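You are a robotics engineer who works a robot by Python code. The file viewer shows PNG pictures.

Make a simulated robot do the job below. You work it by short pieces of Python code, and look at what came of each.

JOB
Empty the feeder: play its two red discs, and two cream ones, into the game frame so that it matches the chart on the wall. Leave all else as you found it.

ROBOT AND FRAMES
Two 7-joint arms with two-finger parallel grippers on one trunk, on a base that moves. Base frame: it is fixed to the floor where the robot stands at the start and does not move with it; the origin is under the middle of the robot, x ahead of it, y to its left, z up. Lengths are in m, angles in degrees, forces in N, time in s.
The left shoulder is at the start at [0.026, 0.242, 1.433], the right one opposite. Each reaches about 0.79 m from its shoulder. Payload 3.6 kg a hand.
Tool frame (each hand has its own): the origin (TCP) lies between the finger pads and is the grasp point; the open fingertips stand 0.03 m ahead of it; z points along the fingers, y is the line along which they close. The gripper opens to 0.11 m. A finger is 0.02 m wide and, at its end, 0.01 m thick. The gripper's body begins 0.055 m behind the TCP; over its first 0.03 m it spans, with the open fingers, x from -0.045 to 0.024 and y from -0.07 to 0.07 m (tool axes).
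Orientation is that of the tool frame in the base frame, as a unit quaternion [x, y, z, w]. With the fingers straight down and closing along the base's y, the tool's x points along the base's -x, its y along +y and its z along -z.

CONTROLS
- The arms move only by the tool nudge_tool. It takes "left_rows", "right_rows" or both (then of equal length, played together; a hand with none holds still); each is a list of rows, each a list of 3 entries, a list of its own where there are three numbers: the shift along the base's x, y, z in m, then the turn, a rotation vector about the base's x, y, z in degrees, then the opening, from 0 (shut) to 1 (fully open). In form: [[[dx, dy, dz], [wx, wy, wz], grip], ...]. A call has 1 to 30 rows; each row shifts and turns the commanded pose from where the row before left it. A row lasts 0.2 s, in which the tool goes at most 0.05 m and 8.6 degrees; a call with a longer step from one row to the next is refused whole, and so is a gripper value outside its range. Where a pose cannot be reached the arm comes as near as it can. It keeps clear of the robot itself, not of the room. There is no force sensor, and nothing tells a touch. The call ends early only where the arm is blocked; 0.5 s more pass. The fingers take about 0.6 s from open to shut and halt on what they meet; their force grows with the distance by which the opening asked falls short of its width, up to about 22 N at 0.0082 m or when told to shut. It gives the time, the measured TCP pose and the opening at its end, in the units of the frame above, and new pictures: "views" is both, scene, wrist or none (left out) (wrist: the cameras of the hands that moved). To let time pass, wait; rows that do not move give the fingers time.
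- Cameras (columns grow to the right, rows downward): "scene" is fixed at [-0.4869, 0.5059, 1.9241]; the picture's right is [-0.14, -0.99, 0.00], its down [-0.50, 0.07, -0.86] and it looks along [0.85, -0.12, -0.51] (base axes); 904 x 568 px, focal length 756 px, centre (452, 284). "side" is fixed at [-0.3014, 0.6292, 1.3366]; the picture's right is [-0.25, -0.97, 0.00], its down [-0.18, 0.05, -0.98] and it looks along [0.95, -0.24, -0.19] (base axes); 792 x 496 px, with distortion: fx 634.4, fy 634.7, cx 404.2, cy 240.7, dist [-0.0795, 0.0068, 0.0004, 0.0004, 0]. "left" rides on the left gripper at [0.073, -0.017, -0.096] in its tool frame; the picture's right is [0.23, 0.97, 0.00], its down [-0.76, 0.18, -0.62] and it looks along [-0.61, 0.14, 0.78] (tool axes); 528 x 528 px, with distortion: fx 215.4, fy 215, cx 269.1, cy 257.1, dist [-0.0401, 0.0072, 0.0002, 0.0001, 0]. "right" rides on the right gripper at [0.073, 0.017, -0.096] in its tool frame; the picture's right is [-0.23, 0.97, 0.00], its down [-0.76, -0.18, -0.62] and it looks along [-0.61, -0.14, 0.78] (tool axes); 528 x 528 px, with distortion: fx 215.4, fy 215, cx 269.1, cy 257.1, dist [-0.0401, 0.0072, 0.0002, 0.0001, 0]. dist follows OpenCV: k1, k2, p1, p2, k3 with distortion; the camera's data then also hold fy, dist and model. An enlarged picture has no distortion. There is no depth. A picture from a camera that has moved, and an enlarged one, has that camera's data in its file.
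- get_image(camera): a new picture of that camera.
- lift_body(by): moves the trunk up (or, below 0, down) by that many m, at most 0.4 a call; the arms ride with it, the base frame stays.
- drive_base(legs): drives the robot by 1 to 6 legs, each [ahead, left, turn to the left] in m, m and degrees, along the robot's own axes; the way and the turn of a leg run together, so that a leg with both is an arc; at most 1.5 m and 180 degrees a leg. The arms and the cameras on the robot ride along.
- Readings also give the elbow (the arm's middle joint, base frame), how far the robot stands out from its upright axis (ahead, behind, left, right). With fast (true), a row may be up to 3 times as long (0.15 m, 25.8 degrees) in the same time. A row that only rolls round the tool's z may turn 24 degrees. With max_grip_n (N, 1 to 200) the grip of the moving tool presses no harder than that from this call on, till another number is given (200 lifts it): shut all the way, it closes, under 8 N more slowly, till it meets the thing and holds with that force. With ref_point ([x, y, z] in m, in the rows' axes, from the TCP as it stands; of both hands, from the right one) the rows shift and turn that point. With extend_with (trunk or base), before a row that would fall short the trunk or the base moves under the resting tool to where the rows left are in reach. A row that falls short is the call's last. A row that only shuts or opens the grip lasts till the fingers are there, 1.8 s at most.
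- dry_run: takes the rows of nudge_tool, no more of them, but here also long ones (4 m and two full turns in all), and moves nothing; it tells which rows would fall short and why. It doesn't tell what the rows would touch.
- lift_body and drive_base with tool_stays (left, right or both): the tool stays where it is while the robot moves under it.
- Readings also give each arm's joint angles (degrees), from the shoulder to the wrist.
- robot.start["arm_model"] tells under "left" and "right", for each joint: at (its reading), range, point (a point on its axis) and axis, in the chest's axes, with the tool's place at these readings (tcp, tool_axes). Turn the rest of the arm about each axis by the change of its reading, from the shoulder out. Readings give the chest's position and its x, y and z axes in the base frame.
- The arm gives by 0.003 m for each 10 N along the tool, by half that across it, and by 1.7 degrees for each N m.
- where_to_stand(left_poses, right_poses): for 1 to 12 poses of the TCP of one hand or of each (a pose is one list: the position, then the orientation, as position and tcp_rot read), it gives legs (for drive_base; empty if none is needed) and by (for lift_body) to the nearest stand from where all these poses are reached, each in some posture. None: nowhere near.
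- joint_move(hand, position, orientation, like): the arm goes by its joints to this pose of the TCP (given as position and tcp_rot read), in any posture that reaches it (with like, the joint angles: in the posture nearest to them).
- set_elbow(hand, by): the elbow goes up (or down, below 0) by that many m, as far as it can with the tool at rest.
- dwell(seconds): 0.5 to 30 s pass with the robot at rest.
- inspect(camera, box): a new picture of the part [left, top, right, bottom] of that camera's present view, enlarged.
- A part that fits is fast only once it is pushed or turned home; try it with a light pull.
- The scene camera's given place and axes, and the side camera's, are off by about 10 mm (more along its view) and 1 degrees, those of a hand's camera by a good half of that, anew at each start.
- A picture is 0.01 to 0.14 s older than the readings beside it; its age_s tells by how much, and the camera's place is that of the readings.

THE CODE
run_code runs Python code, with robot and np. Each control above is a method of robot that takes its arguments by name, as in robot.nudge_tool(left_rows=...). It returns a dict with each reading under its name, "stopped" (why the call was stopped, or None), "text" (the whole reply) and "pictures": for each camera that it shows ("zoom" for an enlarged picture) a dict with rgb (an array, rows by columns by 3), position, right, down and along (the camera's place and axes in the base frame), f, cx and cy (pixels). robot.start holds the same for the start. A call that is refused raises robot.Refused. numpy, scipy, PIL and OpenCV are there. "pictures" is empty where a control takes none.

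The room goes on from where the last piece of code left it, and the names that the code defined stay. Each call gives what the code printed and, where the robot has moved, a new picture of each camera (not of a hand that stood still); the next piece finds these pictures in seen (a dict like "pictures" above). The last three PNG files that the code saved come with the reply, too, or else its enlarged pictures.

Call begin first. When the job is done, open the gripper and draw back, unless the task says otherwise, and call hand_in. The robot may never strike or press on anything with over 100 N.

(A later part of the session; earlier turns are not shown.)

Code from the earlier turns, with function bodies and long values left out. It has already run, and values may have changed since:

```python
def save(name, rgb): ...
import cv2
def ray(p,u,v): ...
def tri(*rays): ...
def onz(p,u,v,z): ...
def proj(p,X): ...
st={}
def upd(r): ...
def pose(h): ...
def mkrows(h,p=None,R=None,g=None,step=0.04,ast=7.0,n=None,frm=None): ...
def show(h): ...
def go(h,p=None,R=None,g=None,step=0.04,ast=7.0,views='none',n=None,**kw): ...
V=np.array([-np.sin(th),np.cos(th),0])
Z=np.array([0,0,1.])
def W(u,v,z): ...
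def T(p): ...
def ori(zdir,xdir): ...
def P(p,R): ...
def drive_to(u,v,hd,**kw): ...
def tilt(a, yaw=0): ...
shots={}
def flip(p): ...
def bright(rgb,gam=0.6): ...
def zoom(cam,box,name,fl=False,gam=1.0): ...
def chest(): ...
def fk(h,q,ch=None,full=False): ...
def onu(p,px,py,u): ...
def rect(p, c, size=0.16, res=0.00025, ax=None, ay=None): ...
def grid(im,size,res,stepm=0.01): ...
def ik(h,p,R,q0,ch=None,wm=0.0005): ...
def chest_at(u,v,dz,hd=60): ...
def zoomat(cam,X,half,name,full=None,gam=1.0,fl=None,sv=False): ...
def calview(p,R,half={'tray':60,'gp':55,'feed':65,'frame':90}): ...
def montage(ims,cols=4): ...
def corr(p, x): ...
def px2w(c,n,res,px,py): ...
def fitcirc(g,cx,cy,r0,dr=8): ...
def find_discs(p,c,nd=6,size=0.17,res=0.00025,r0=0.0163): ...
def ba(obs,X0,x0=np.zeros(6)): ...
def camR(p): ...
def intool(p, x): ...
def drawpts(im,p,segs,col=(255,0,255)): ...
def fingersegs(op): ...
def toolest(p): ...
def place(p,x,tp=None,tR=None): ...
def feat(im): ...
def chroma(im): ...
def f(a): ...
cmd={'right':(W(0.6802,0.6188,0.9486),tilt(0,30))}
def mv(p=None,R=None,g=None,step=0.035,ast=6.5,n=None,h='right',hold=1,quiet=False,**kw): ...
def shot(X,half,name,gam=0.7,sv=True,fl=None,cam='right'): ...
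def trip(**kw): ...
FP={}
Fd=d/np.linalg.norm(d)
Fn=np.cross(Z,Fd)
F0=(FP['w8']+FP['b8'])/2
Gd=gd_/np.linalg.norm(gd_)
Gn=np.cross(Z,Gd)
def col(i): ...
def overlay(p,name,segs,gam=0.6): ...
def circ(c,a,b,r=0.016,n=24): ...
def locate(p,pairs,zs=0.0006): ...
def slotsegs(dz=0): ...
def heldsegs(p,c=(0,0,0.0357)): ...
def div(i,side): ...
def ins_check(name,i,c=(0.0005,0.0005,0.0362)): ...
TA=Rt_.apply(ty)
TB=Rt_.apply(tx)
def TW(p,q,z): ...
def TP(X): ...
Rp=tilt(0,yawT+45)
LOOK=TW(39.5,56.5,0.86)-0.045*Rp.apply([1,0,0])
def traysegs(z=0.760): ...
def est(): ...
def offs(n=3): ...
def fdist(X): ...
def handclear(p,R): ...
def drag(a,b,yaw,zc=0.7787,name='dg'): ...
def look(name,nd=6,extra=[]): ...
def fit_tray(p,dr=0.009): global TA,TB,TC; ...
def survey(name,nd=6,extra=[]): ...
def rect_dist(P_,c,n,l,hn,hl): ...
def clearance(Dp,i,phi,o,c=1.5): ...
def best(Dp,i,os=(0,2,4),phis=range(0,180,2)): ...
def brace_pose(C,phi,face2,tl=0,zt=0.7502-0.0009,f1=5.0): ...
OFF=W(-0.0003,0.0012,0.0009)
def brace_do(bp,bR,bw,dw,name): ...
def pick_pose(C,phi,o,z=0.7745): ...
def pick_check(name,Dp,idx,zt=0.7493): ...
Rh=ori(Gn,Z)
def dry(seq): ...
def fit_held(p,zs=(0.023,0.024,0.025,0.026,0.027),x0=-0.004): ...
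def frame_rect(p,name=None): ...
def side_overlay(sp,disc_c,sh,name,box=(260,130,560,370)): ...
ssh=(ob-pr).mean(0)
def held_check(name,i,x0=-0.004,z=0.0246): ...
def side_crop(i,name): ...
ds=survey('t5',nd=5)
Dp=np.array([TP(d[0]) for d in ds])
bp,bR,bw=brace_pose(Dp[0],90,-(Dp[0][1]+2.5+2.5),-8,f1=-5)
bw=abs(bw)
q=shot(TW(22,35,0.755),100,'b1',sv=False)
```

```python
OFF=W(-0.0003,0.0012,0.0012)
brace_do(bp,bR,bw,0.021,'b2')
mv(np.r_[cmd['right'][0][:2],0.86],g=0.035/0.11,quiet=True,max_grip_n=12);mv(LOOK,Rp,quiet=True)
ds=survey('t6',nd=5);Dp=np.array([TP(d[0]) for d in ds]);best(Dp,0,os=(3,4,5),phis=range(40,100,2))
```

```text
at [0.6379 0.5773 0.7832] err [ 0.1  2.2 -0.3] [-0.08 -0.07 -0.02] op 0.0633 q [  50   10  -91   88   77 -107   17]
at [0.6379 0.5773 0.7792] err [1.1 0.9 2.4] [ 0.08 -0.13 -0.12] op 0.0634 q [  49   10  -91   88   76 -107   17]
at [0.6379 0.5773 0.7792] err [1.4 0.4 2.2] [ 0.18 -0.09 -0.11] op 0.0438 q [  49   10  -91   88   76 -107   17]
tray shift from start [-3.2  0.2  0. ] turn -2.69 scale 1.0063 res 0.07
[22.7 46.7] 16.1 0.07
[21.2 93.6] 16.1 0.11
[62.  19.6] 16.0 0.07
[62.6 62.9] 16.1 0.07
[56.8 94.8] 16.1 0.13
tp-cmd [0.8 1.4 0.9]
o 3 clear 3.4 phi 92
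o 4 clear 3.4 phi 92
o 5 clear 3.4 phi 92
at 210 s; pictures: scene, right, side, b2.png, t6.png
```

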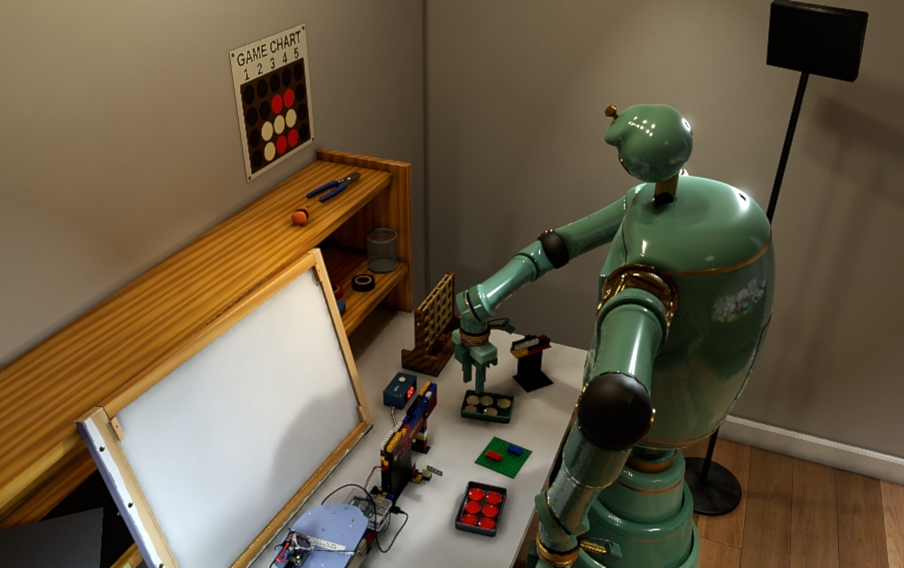

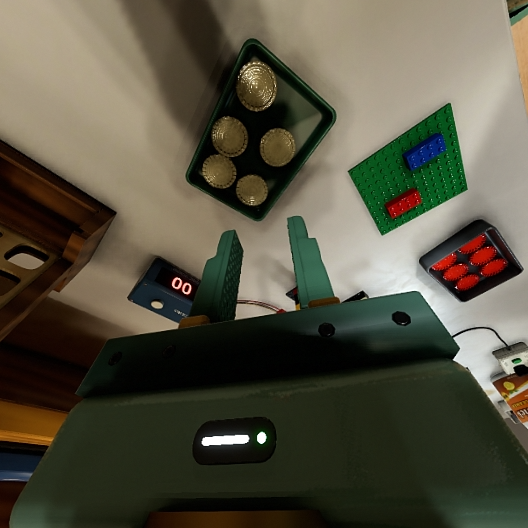

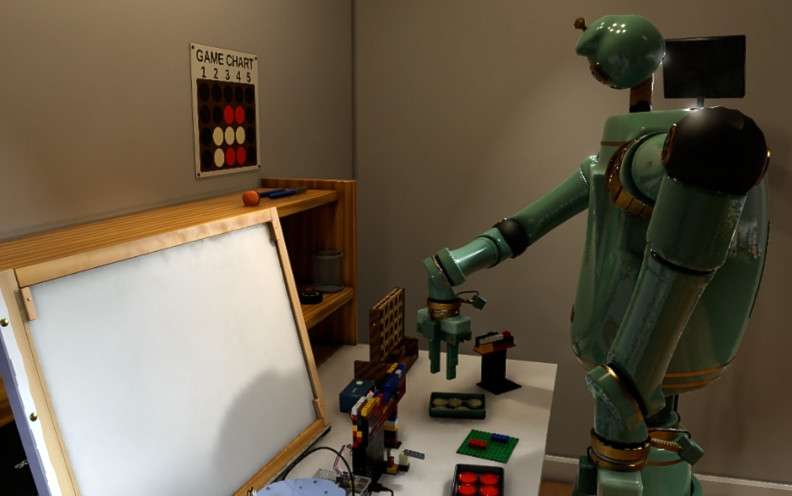

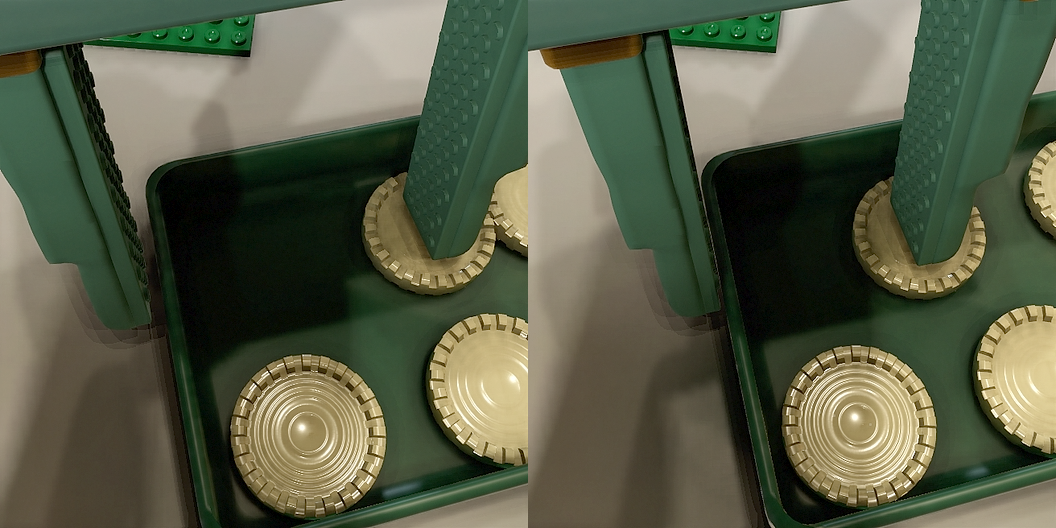

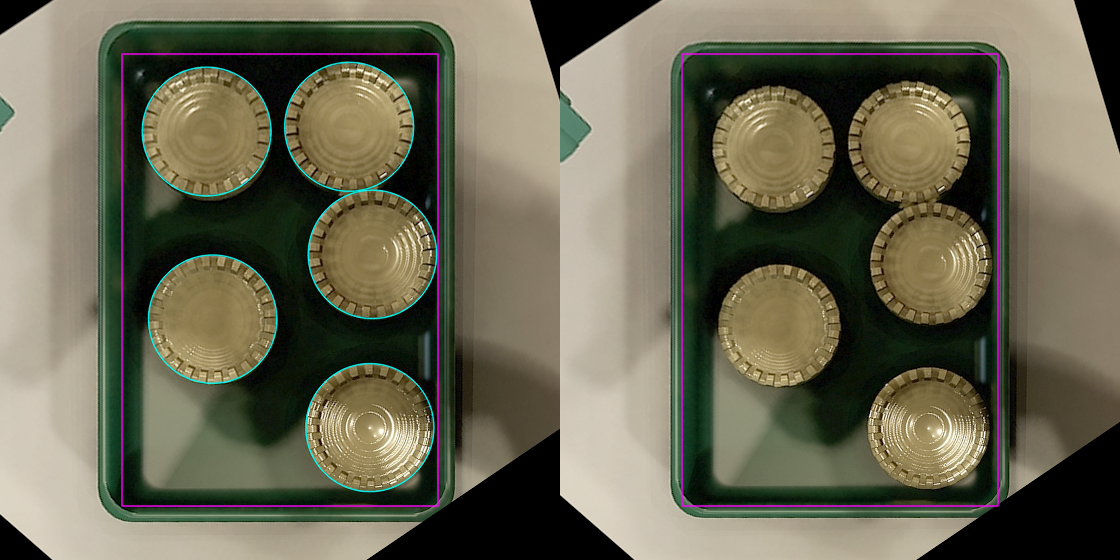

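```python
for ph in(66,70,74,78,82,86,90):
    pp,pR=pick_pose(Dp[0],ph,4);print(ph,round(clearance(Dp,0,ph,4),1),round(handclear(pp,pR)*1000))
pp,pR=pick_pose(Dp[0],74,4)
mv(pp+Z*0.05-OFF,pR,0.0356/0.11)
mv(pp+Z*0.010-OFF,pR,step=0.01)
p,D=pick_check('k1',Dp,[0,2,3])
zoomat('scene',W(0.72,0.59,0.86),55,'s1',gam=0.6,sv=True)
```

```text
66 0.3 22
70 2.0 17
74 3.1 13
78 2.8 10
82 2.9 8
86 3.2 8
90 3.4 10
at [0.6414 0.6051 0.8233] err [1.4 3.1 1.4] [-0.07 -0.25 -0.17] op 0.0351 q [  52   15  -84   94   81 -105   27]
at [0.6414 0.6051 0.7833] err [0.9 2.1 1.1] [-0.2  -0.16 -0.28] op 0.0351 q [ 48  14 -85  87  75 -98  21]
0 [0.33 0.24] 16.17 0.21
2 [0.3  0.42] 16.05 0.1
3 [0.36 0.39] 16.1 0.15
disc in tool [-4.29  0.67 34.9 ]
at 213 s; pictures: scene, right, side, k1.png, s1.png
```

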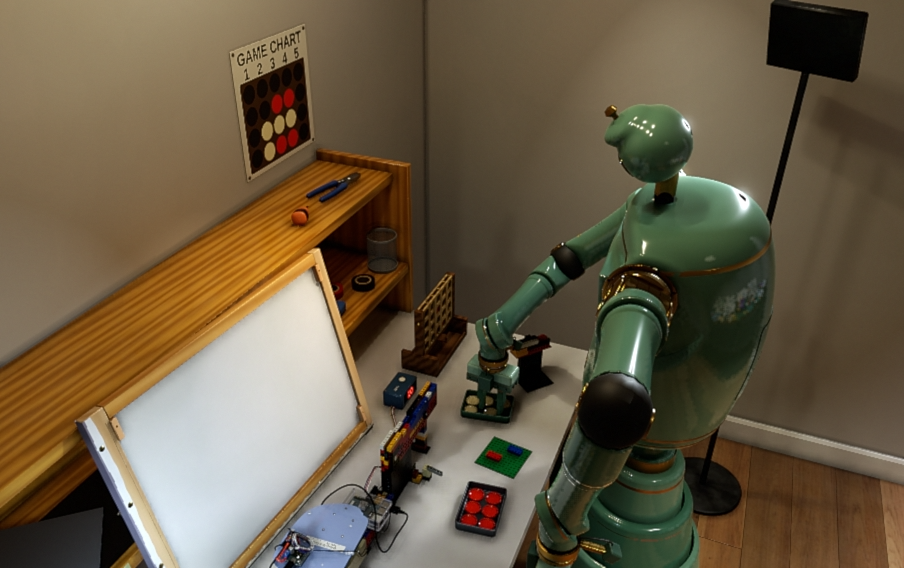

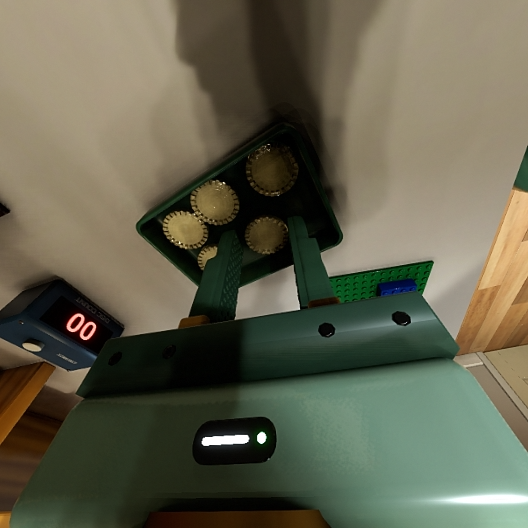

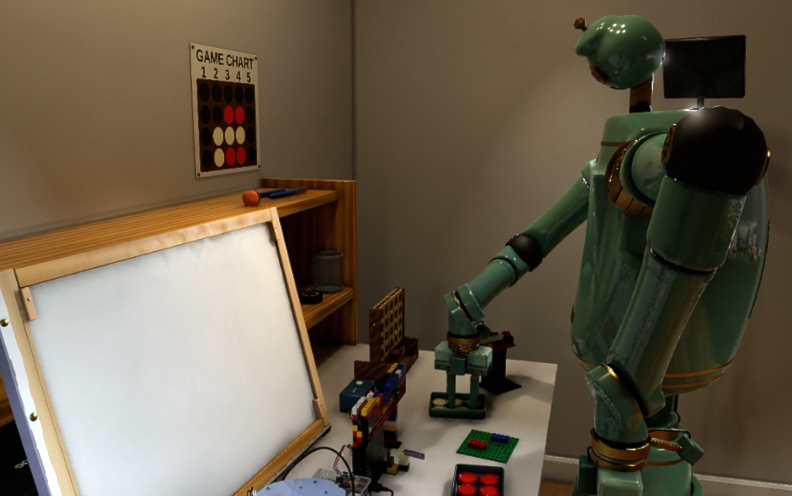

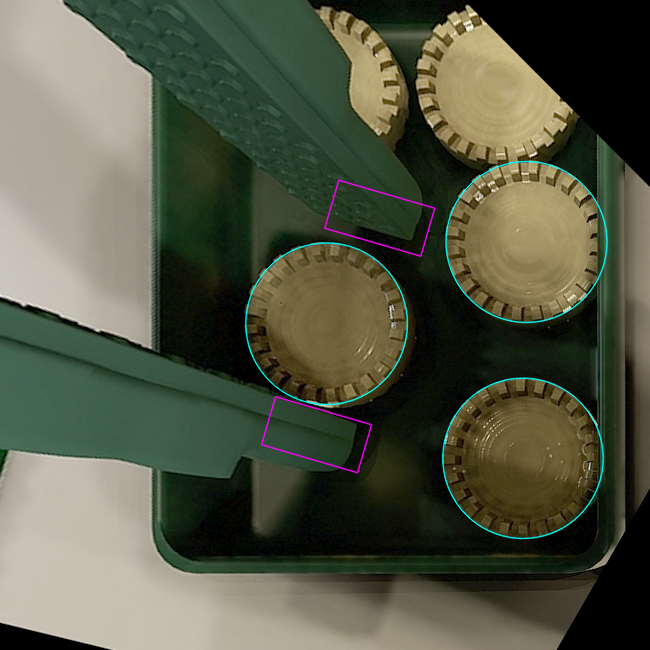

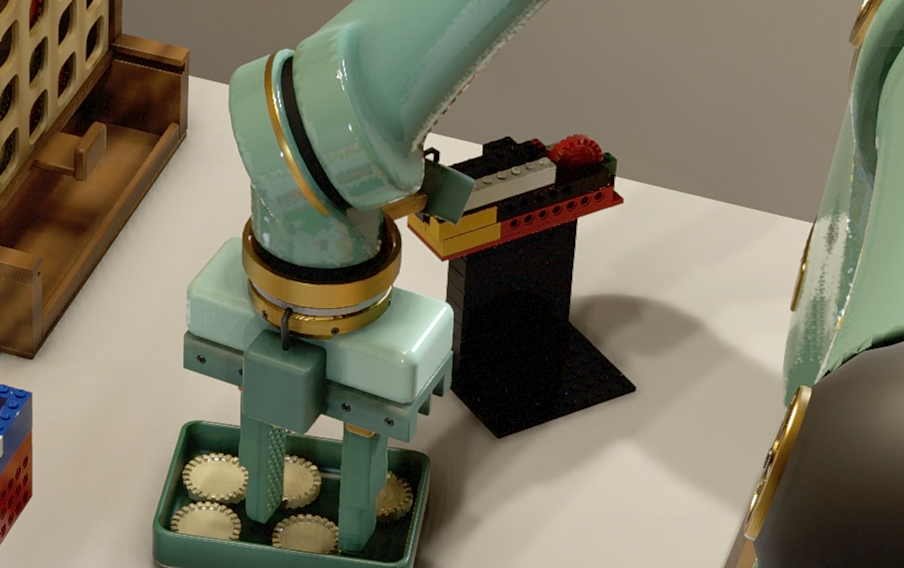

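```python
p1=cmd['right'][0]+pR.apply([-0.0005,0.0007,0])
mv(p1-Z*0.002,step=0.001)
mv(p1-Z*0.0101,step=0.001)
p,D=pick_check('k4',Dp,[0,2,3])
shot(D,55,'k5')
```

```text
at [0.6408 0.6044 0.7813] err [-0.1  2.2  2.2] [-0.2  -0.16 -0.28] op 0.0351 q [ 48  14 -85  87  75 -98  21]
at [0.6408 0.6044 0.7732] err [0.9 1.4 1.5] [-0.2  -0.16 -0.28] op 0.0351 q [ 48  14 -85  85  74 -96  20]
0 [1.04 0.11] 16.09 0.21
2 [0.89 0.39] 15.99 0.11
3 [0.66 0.43] 15.94 0.15
disc in tool [-4.07 -1.13 24.66]
at 216 s; pictures: scene, right, side, k4.png, k5.png
```

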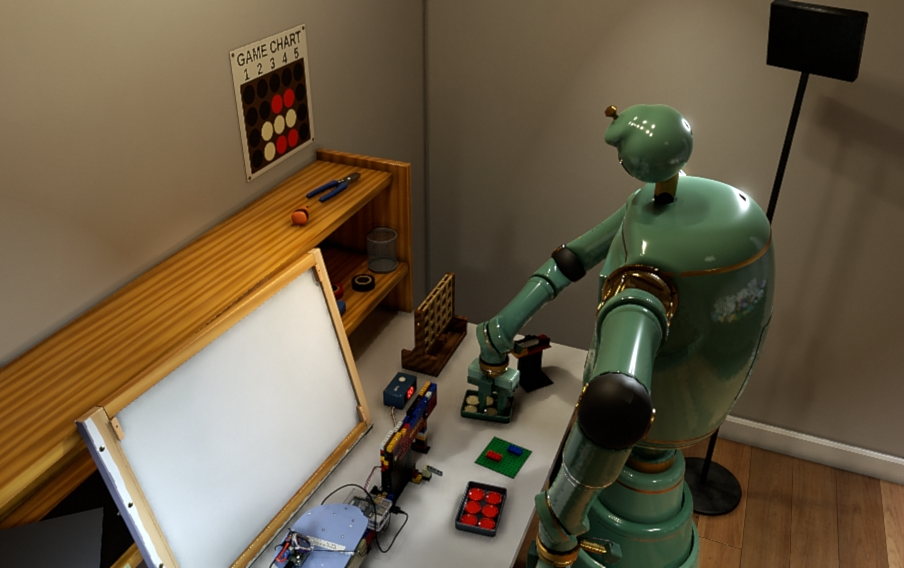

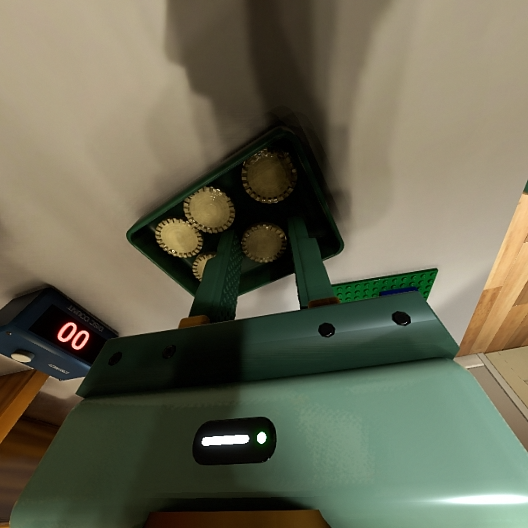

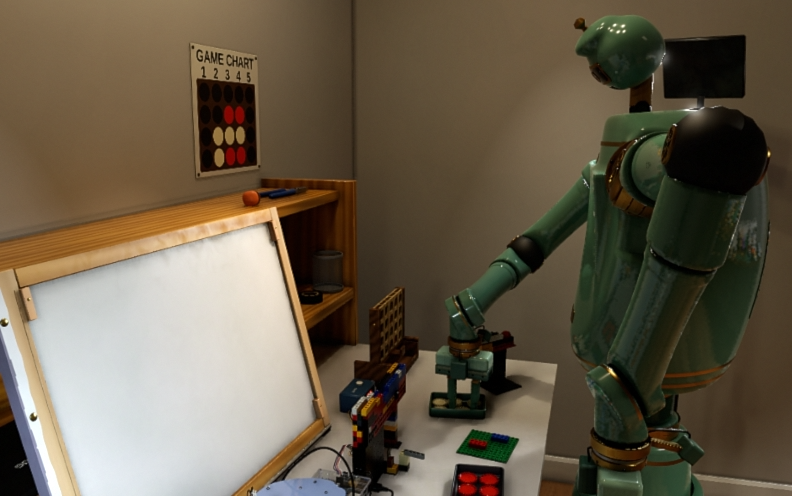

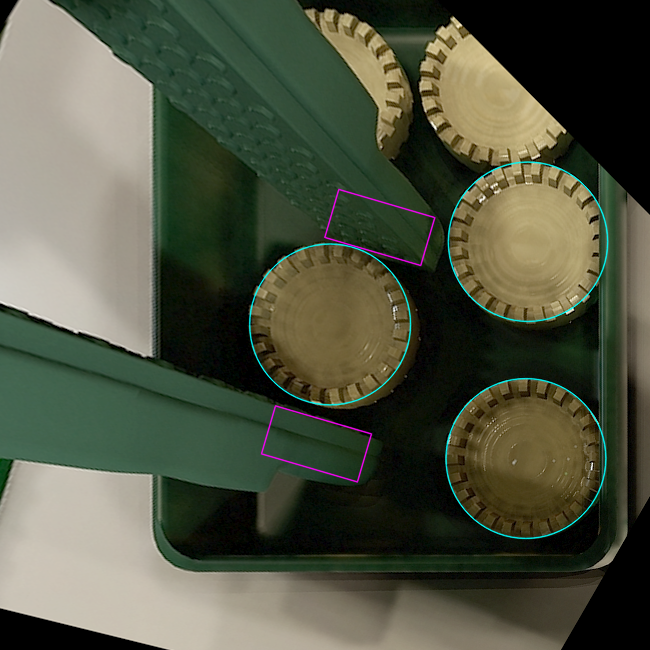

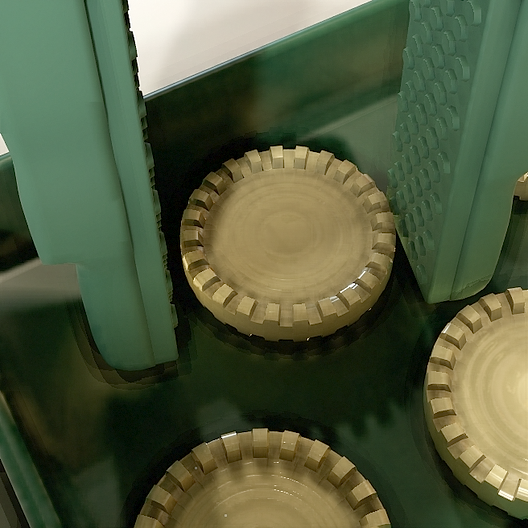

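```python
mv(g=0.0,hold=3,max_grip_n=12)
shot(D,55,'k6',sv=False)
mv(p1+Z*0.002,step=0.003)
mv(p1+Z*0.05,step=0.008)
shot(cmd['right'][0]-Z*0.028,48,'k7')
ims=[]
for nm in('k6','k7'):
    for z,im in fit_held(shots[nm],zs=(0.0246,)):
        im=bright(im,0.65).copy();m=(im.shape[0]-1)/2;cv2.circle(im,(int(m*16),int(m*16)),int(0.016/0.000125*16),(255,0,255),1,cv2.LINE_AA,4);ims.append(im)
save('a.png',np.hstack(ims))
```

```text
at [0.6408 0.6044 0.7732] err [0.7 1.9 1.4] [-0.07 -0.25 -0.28] op 0.0311 q [ 48  13 -85  85  74 -96  20]
at [0.6408 0.6044 0.7853] err [0.7 1.6 0.4] [-0.07 -0.25 -0.28] op 0.0311 q [ 48  14 -85  87  75 -98  22]
at [0.6408 0.6044 0.8333] err [ 0.2  0.5 -0.1] [-0.07 -0.25 -0.28] op 0.0311 q [  53   16  -84   95   83 -106   29]
at 220 s; pictures: scene, right, side, k7.png, a.png
```

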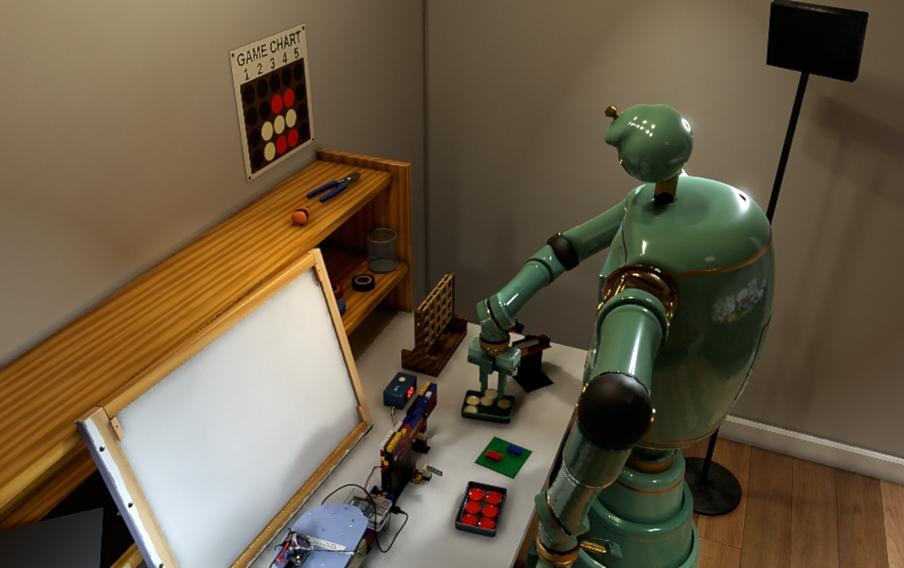

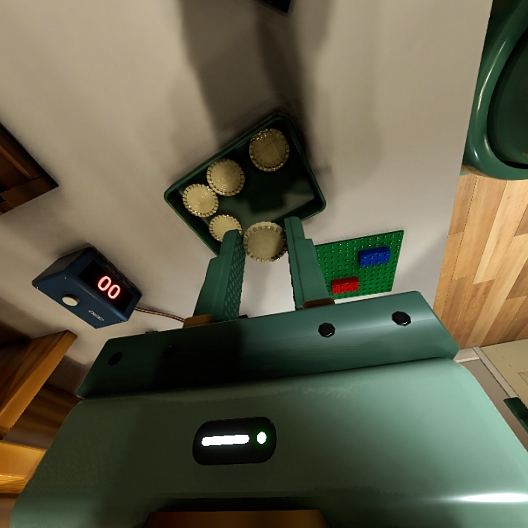

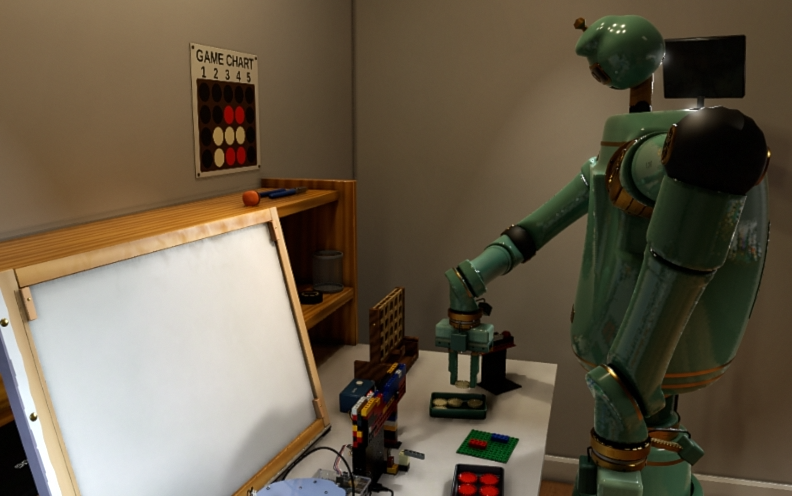

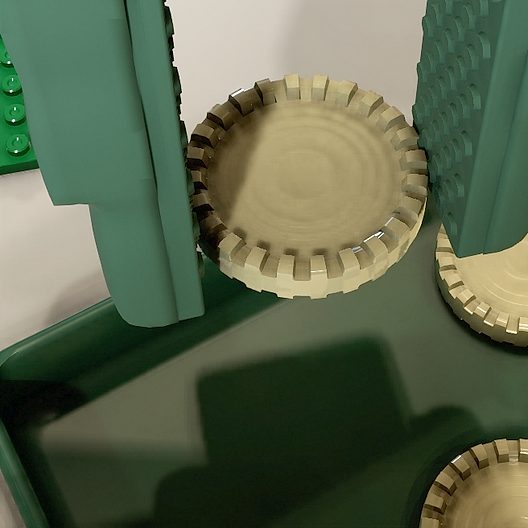

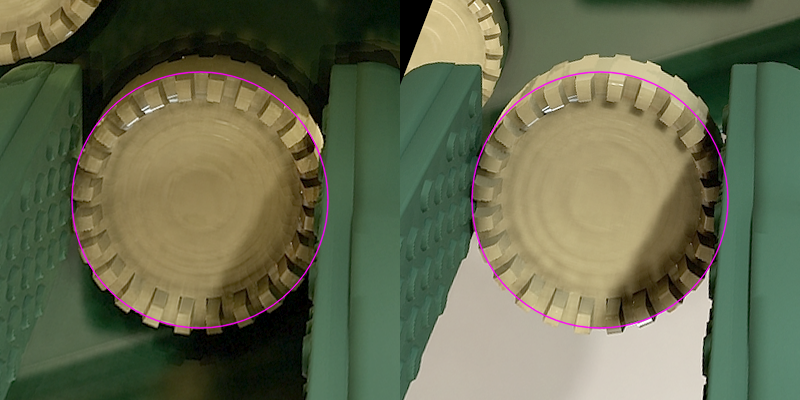

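```python
mv(W(0.66,0.61,0.93),step=0.025)
mv(W(0.76,0.68,1.03),tilt(0,90),step=0.025,ast=5)
mv(W(0.82,0.76,1.03),Rh,ast=5)
mv(col(4)-0.0283*Gn+Z*0.055,Rh,step=0.015)
mv(col(4)-0.0283*Gn+Z*0.0225,Rh,step=0.007)
print(T(st['right_elbow']))
p=held_check('j2',4,x0=-0.0047)
pa=shot(col(2)+0.01*Gd,55,'j3',sv=False);pb=shot(col(5),55,'j3b',sv=False)
save('a.png',np.vstack([frame_rect(p),frame_rect(pa),frame_rect(pb)]))
sp=zoomat('side',col(2)+Z*0.005,41,'s2',sv=False)
side_overlay(sp,p['tp']+p['tR'].apply([-0.0047,0,0.0272]),ssh+[1.3,-1.3],'b.png',box=(300,100,600,340))
```

```text
at [0.66 0.61 0.93] err [-0.5  2.7  2.8] [-0.2  -0.16 -0.28] op 0.0311 q [  65   21  -83  108  101 -117   41]
at [0.76 0.68 1.03] err [ 1.4 -3.1  0.1] [ 0.    0.   -0.27] op 0.0311 q [  76   36  -74  110  120 -123   24]
at [0.82 0.76 1.03] err [0.3 0.1 0.3] [ 0.11  0.03 -0.06] op 0.0311 q [  85   42 -127  118    4 -110  -22]
at [0.8625 0.7974 0.9789] err [ 1.3 -1.7  2. ] [0.12 0.21 0.12] op 0.0311 q [  79   44 -125  104   -9  -96  -20]
at [0.8625 0.7974 0.9464] err [-0.2  0.9  2.4] [ 0.15  0.1  -0.13] op 0.0311 q [  74   41 -125   97  -11  -95  -17]
[1.0442 0.5313 1.1558]
by reading: disc-slot [-0.07 -0.15 19.97]
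at 232 s; pictures: scene, right, side, j2.png, a.png, b.png
```

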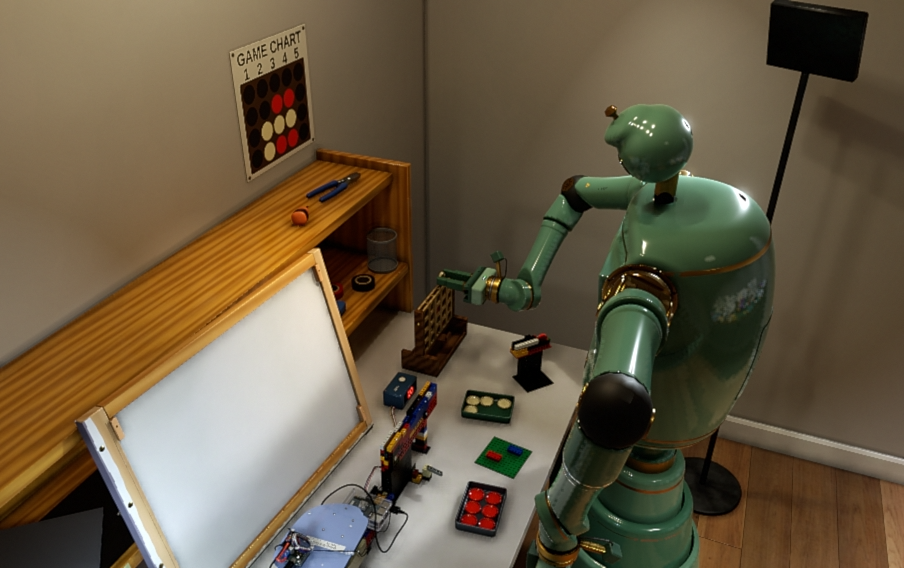

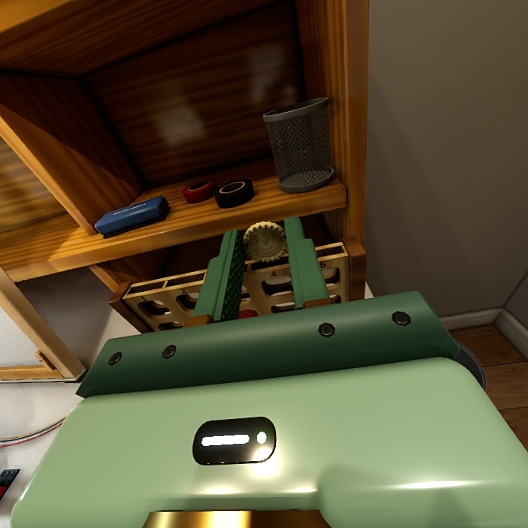

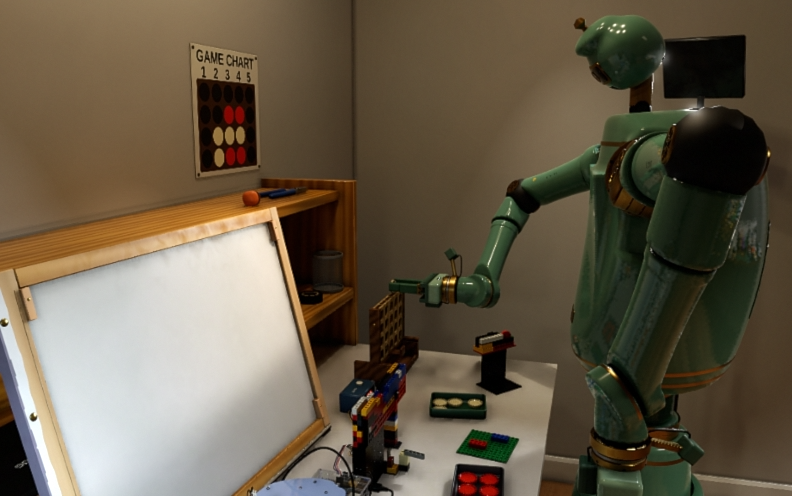

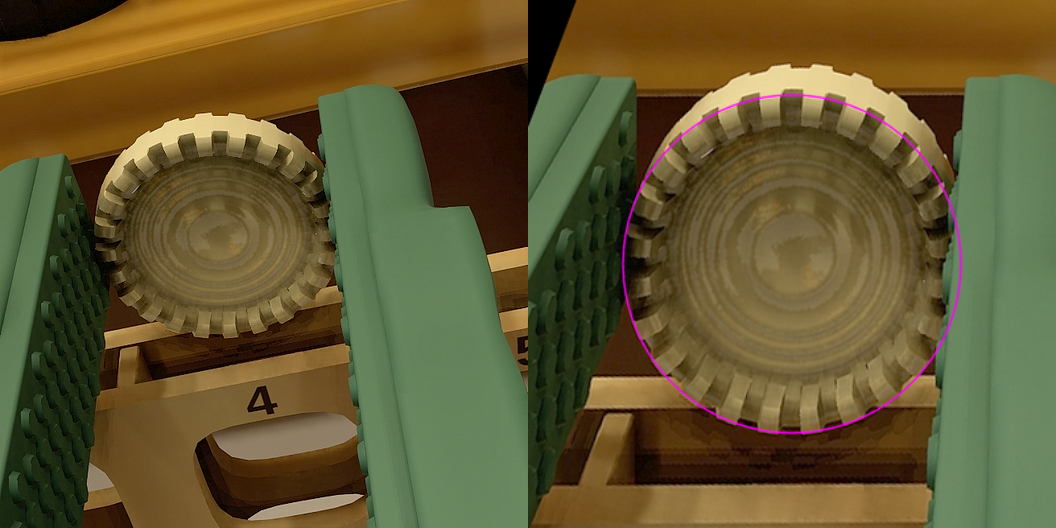

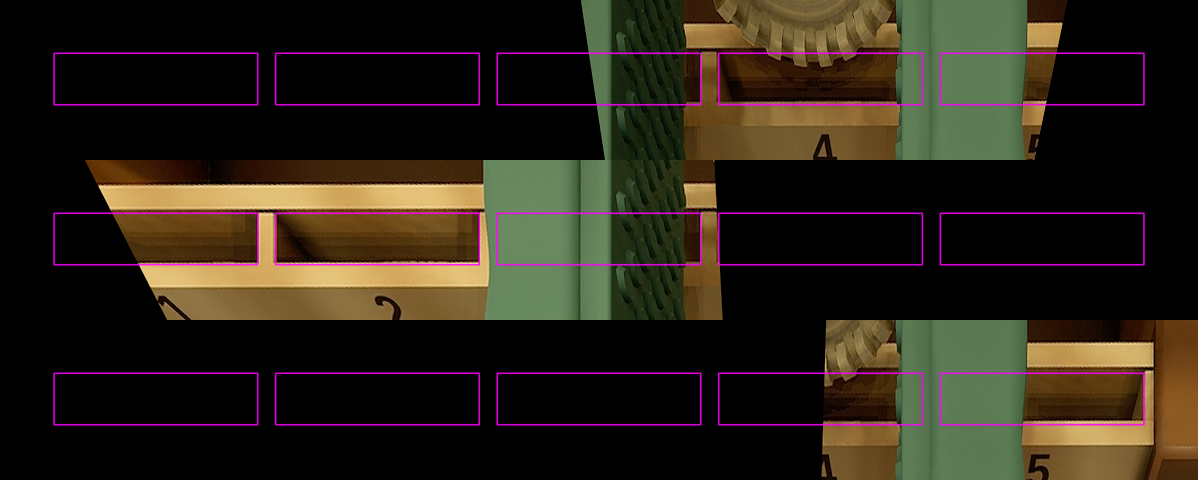

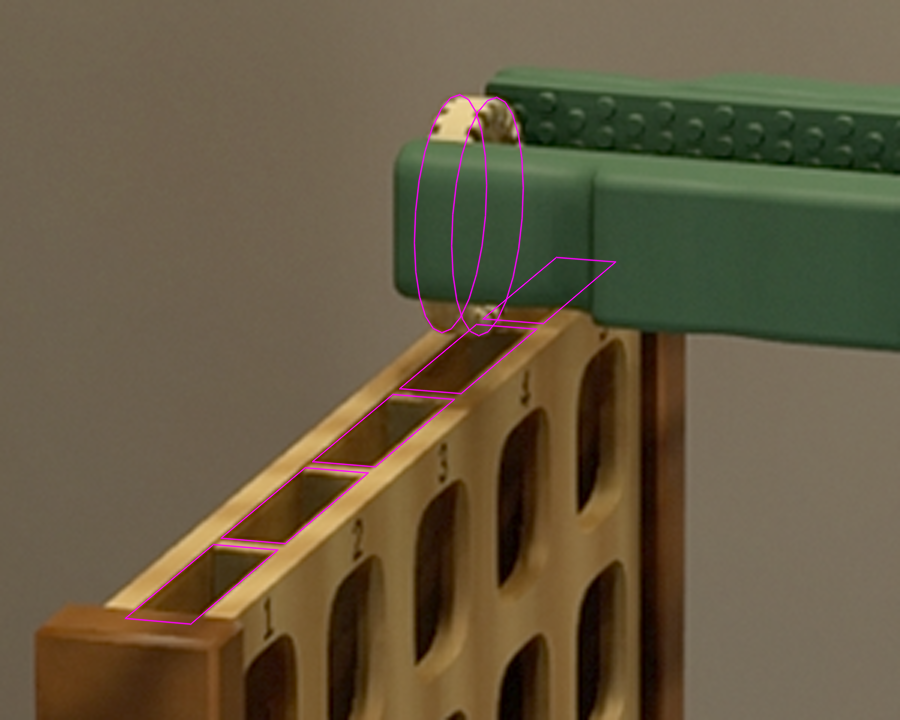

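```python
p2=cmd['right'][0]+0.0001*Gn
mv(p2-Z*0.003,step=0.001)
held_check('j4',4,x0=-0.0047)
mv(p2-Z*0.007,step=0.001)
held_check('j5',4,x0=-0.0047);side_crop(4,'b.png')
```

```text
at [0.8625 0.7975 0.9434] err [0.7 0.8 1.4] [ 0.04  0.07 -0.02] op 0.0311 q [  74   40 -125   97  -12  -95  -17]
by reading: disc-slot [ 0.78  0.27 15.64]
at [0.8625 0.7975 0.9394] err [1.8 1.5 0.6] [ 0.12  0.21 -0.02] op 0.0311 q [  73   40 -125   96  -12  -95  -16]
by reading: disc-slot [ 1.2   0.63 11.62]
at 234 s; pictures: scene, right, side, j4.png, j5.png, b.png
```

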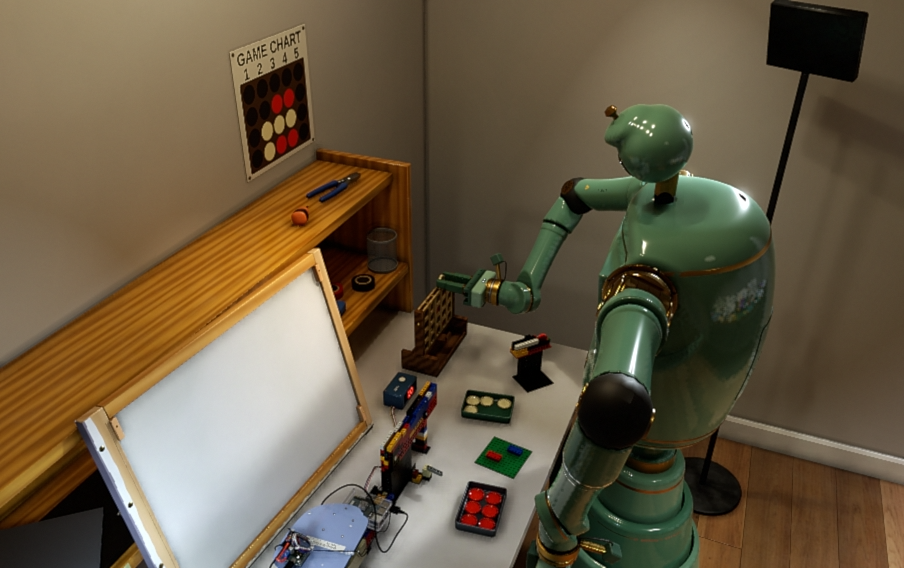

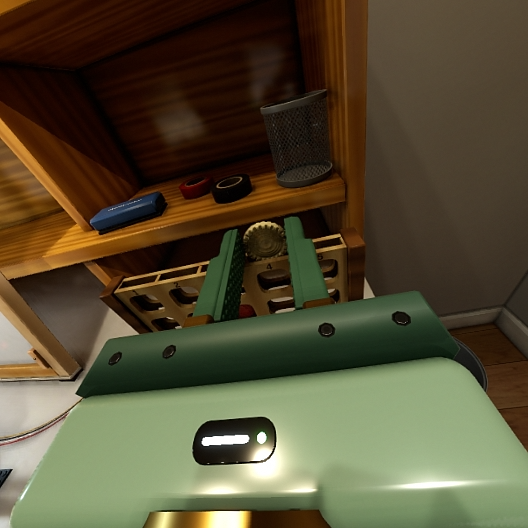

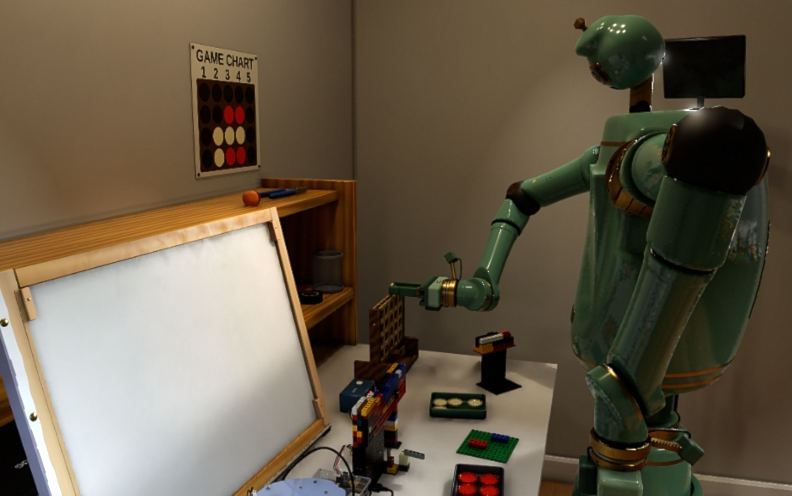

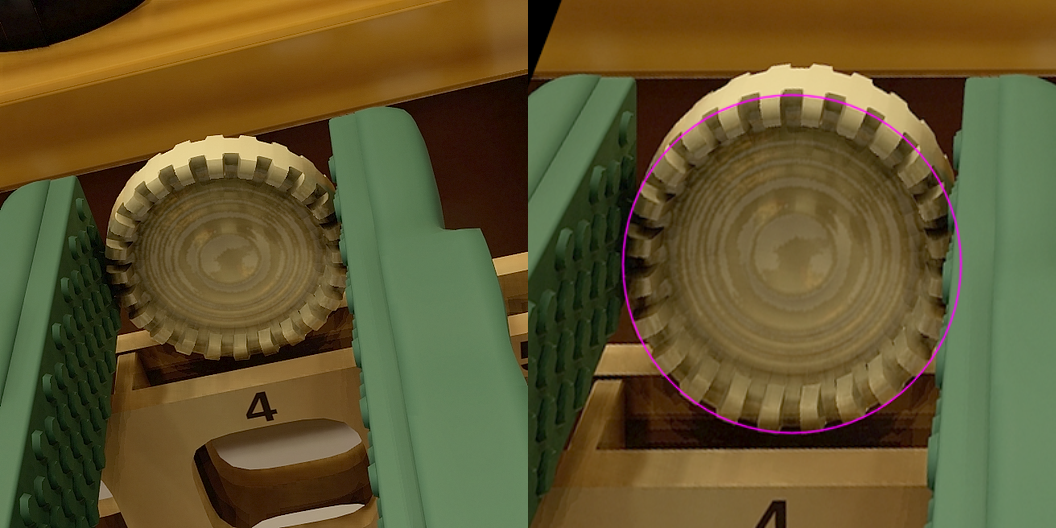

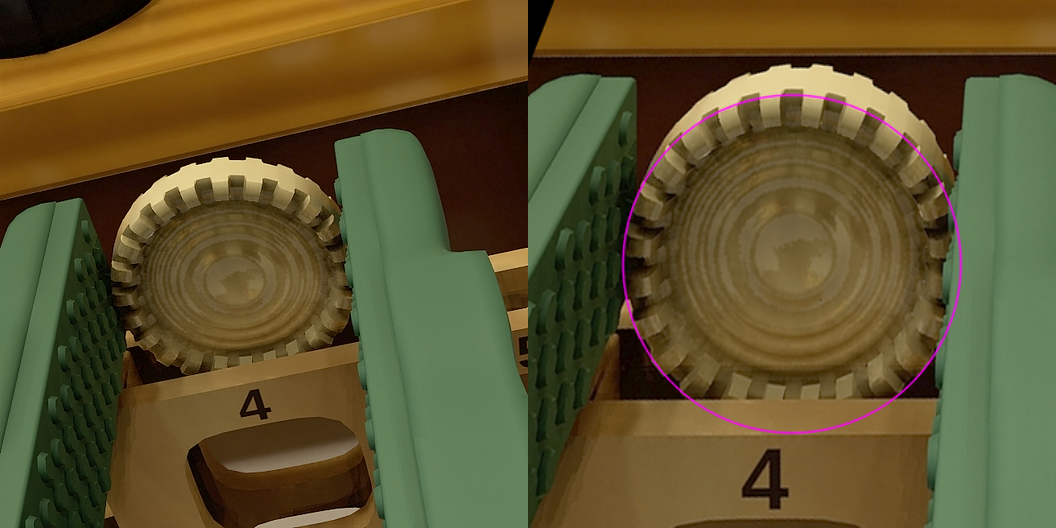

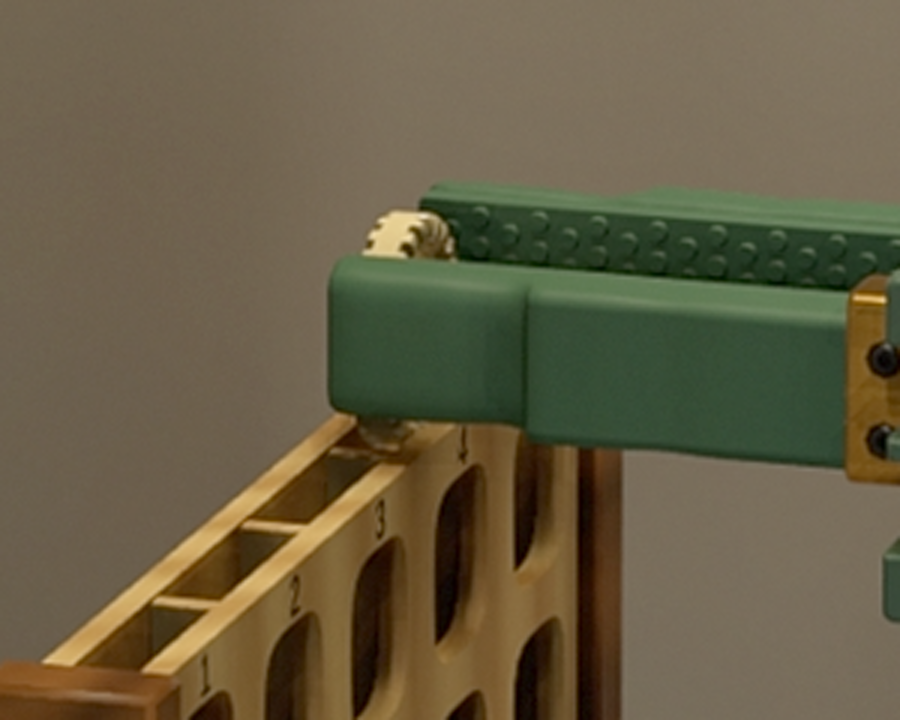

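```python
p3=p2-0.0007*Gd-0.0001*Gn
mv(p3-Z*0.0115,step=0.001)
held_check('j6',4,x0=-0.0047)
mv(g=0.042/0.11,hold=3)
shot(col(4),60,'j7')
mv(cmd['right'][0]+Z*0.03,step=0.01)
zoomat('side',col(3)-Z*0.06,60,'s1',gam=0.6,sv=True)
```

```text
at [0.8618 0.7974 0.9349] err [1.3 0.9 1.6] [0.08 0.14 0.05] op 0.0311 q [  72   40 -124   95  -12  -95  -16]
by reading: disc-slot [0.05 0.82 7.93]
at [0.8618 0.7974 0.9349] err [1.1 1.1 1.1] [ 0.12  0.21 -0.02] op 0.0421 q [  72   39 -124   95  -12  -95  -16]
at [0.8618 0.7974 0.9649] err [ 1.2 -0.2  2.7] [ 0.09  0.32 -0.13] op 0.0421 q [  77   42 -125  101  -10  -95  -19]
at 238 s; pictures: scene, right, side, j6.png, j7.png, s1.png
```

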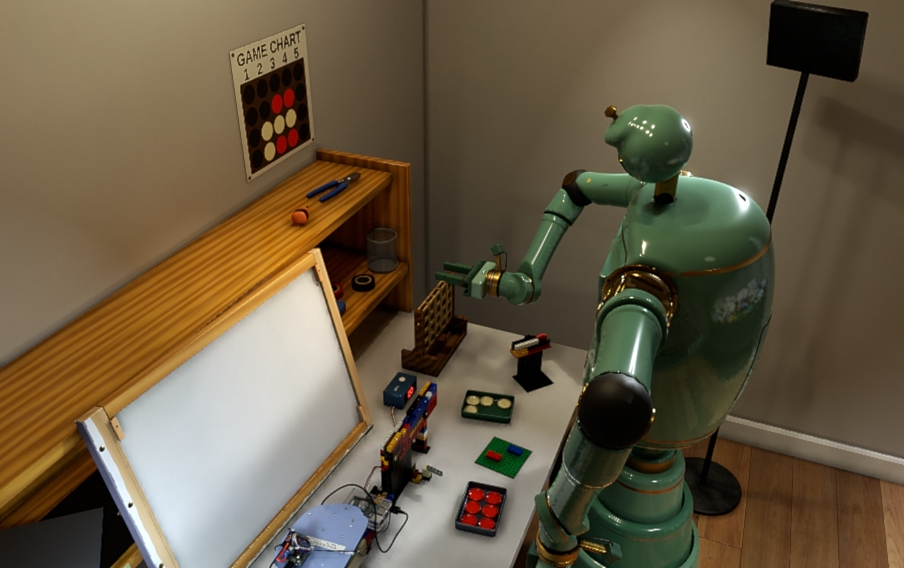

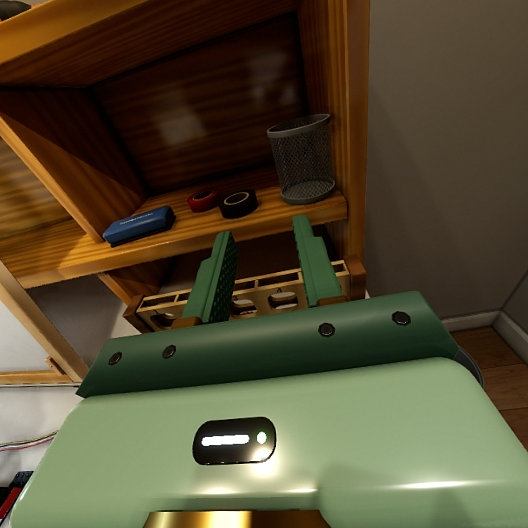

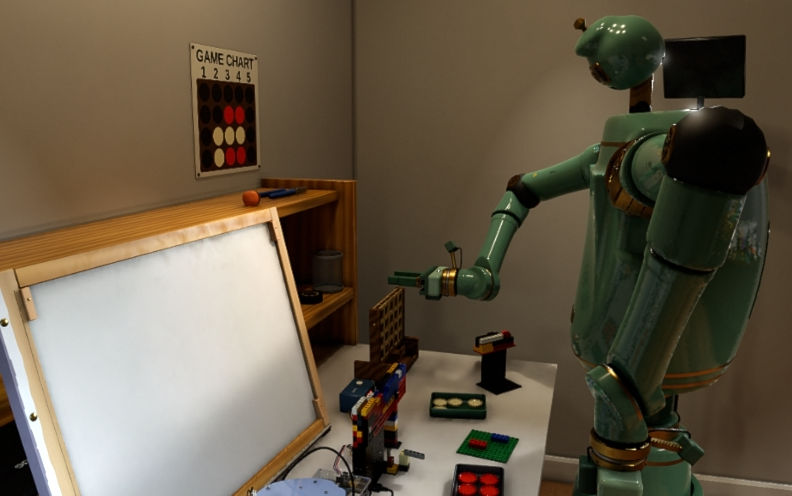

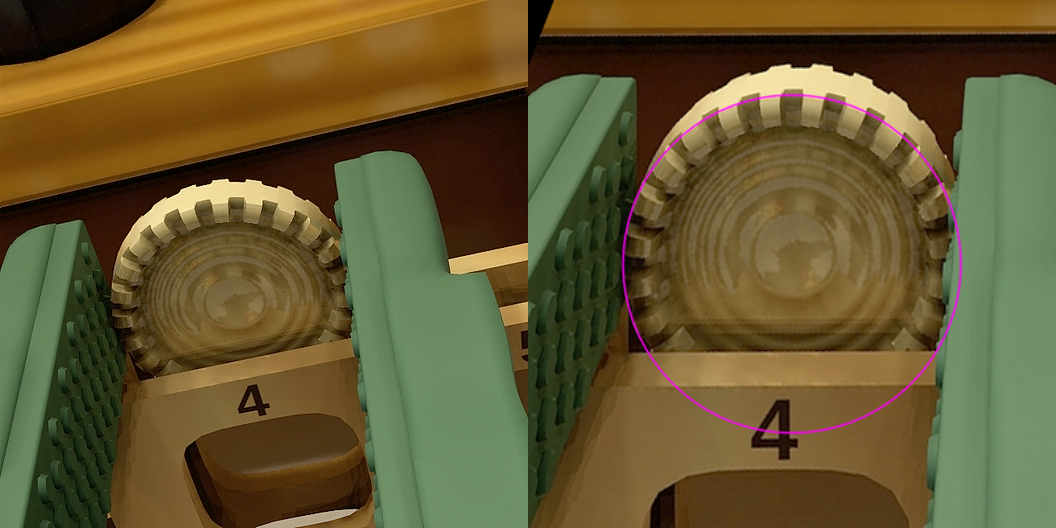

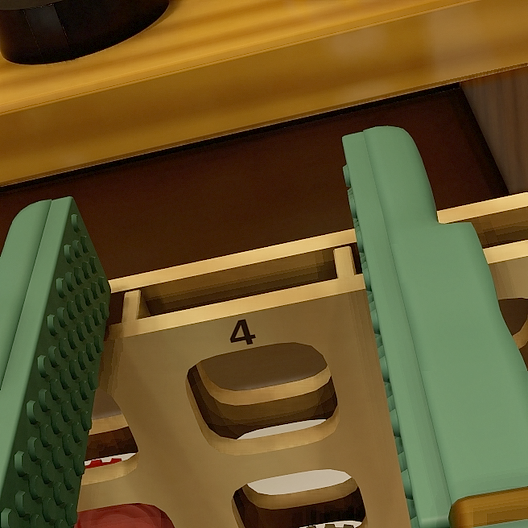

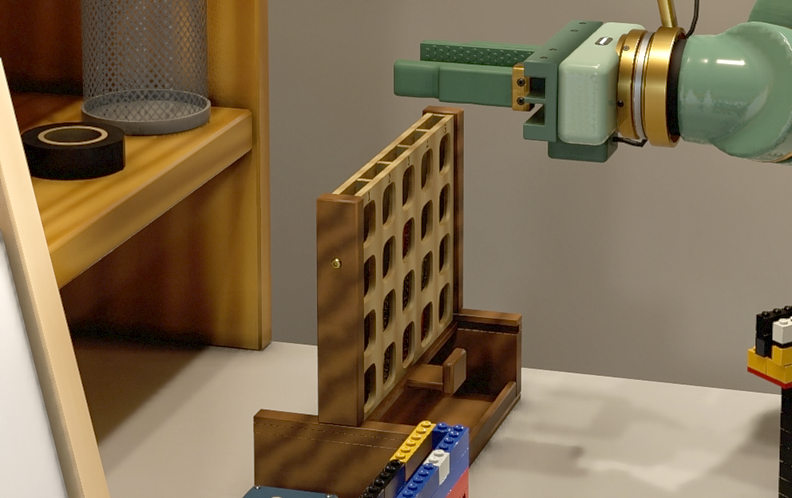

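```python
mv(W(0.82,0.76,1.03),Rh,step=0.025)
mv(W(0.78,0.68,1.03),tilt(0,90),g=1.0,ast=5,max_grip_n=10)
mv(W(0.83,0.66,0.97),tilt(15,10));shot(col(3)-Z*0.07,110,'fr2',0.6)
mv(W(0.81,0.56,0.96),tilt(8,-20));D2=F0+0.0215*Fd;D2[2]=0.854
p=shot(D2+0.008*Z,50,'fa2',0.55,sv=False)
overlay(p,'a.png',circ(D2+0.0035*Fn,Fd,Z)+circ(D2-0.0035*Fn,Fd,Z)+[s for k in('w8','w3','r1','r2','wo1','wo3','g','k1') for s in circ(FP[k],Fd,Fn,0.0024,8)],0.55)
```

```text
at [0.82 0.76 1.03] err [ 1.3 -1.2  2.2] [ 0.12  0.21 -0.02] op 0.0421 q [  80   44 -120  119    0 -106  -28]
at [0.78 0.68 1.03] err [ 2.1 -0.9  1.2] [-0.05 -0.25 -0.27] op 0.1098 q [  73   38  -70  110  120 -127   23]
at [0.83 0.66 0.97] err [1.6 0.4 0.5] [-0.36  0.09 -0.26] op 0.1098 q [  58   53  -69  124   88 -104   90]
at [0.81 0.56 0.96] err [2.7 1.  1.9] [ 0.04  0.15 -0.14] op 0.1098 q [  59   52  -78  138   95 -119  144]
at 249 s; pictures: scene, right, side, fr2.png, a.png
```

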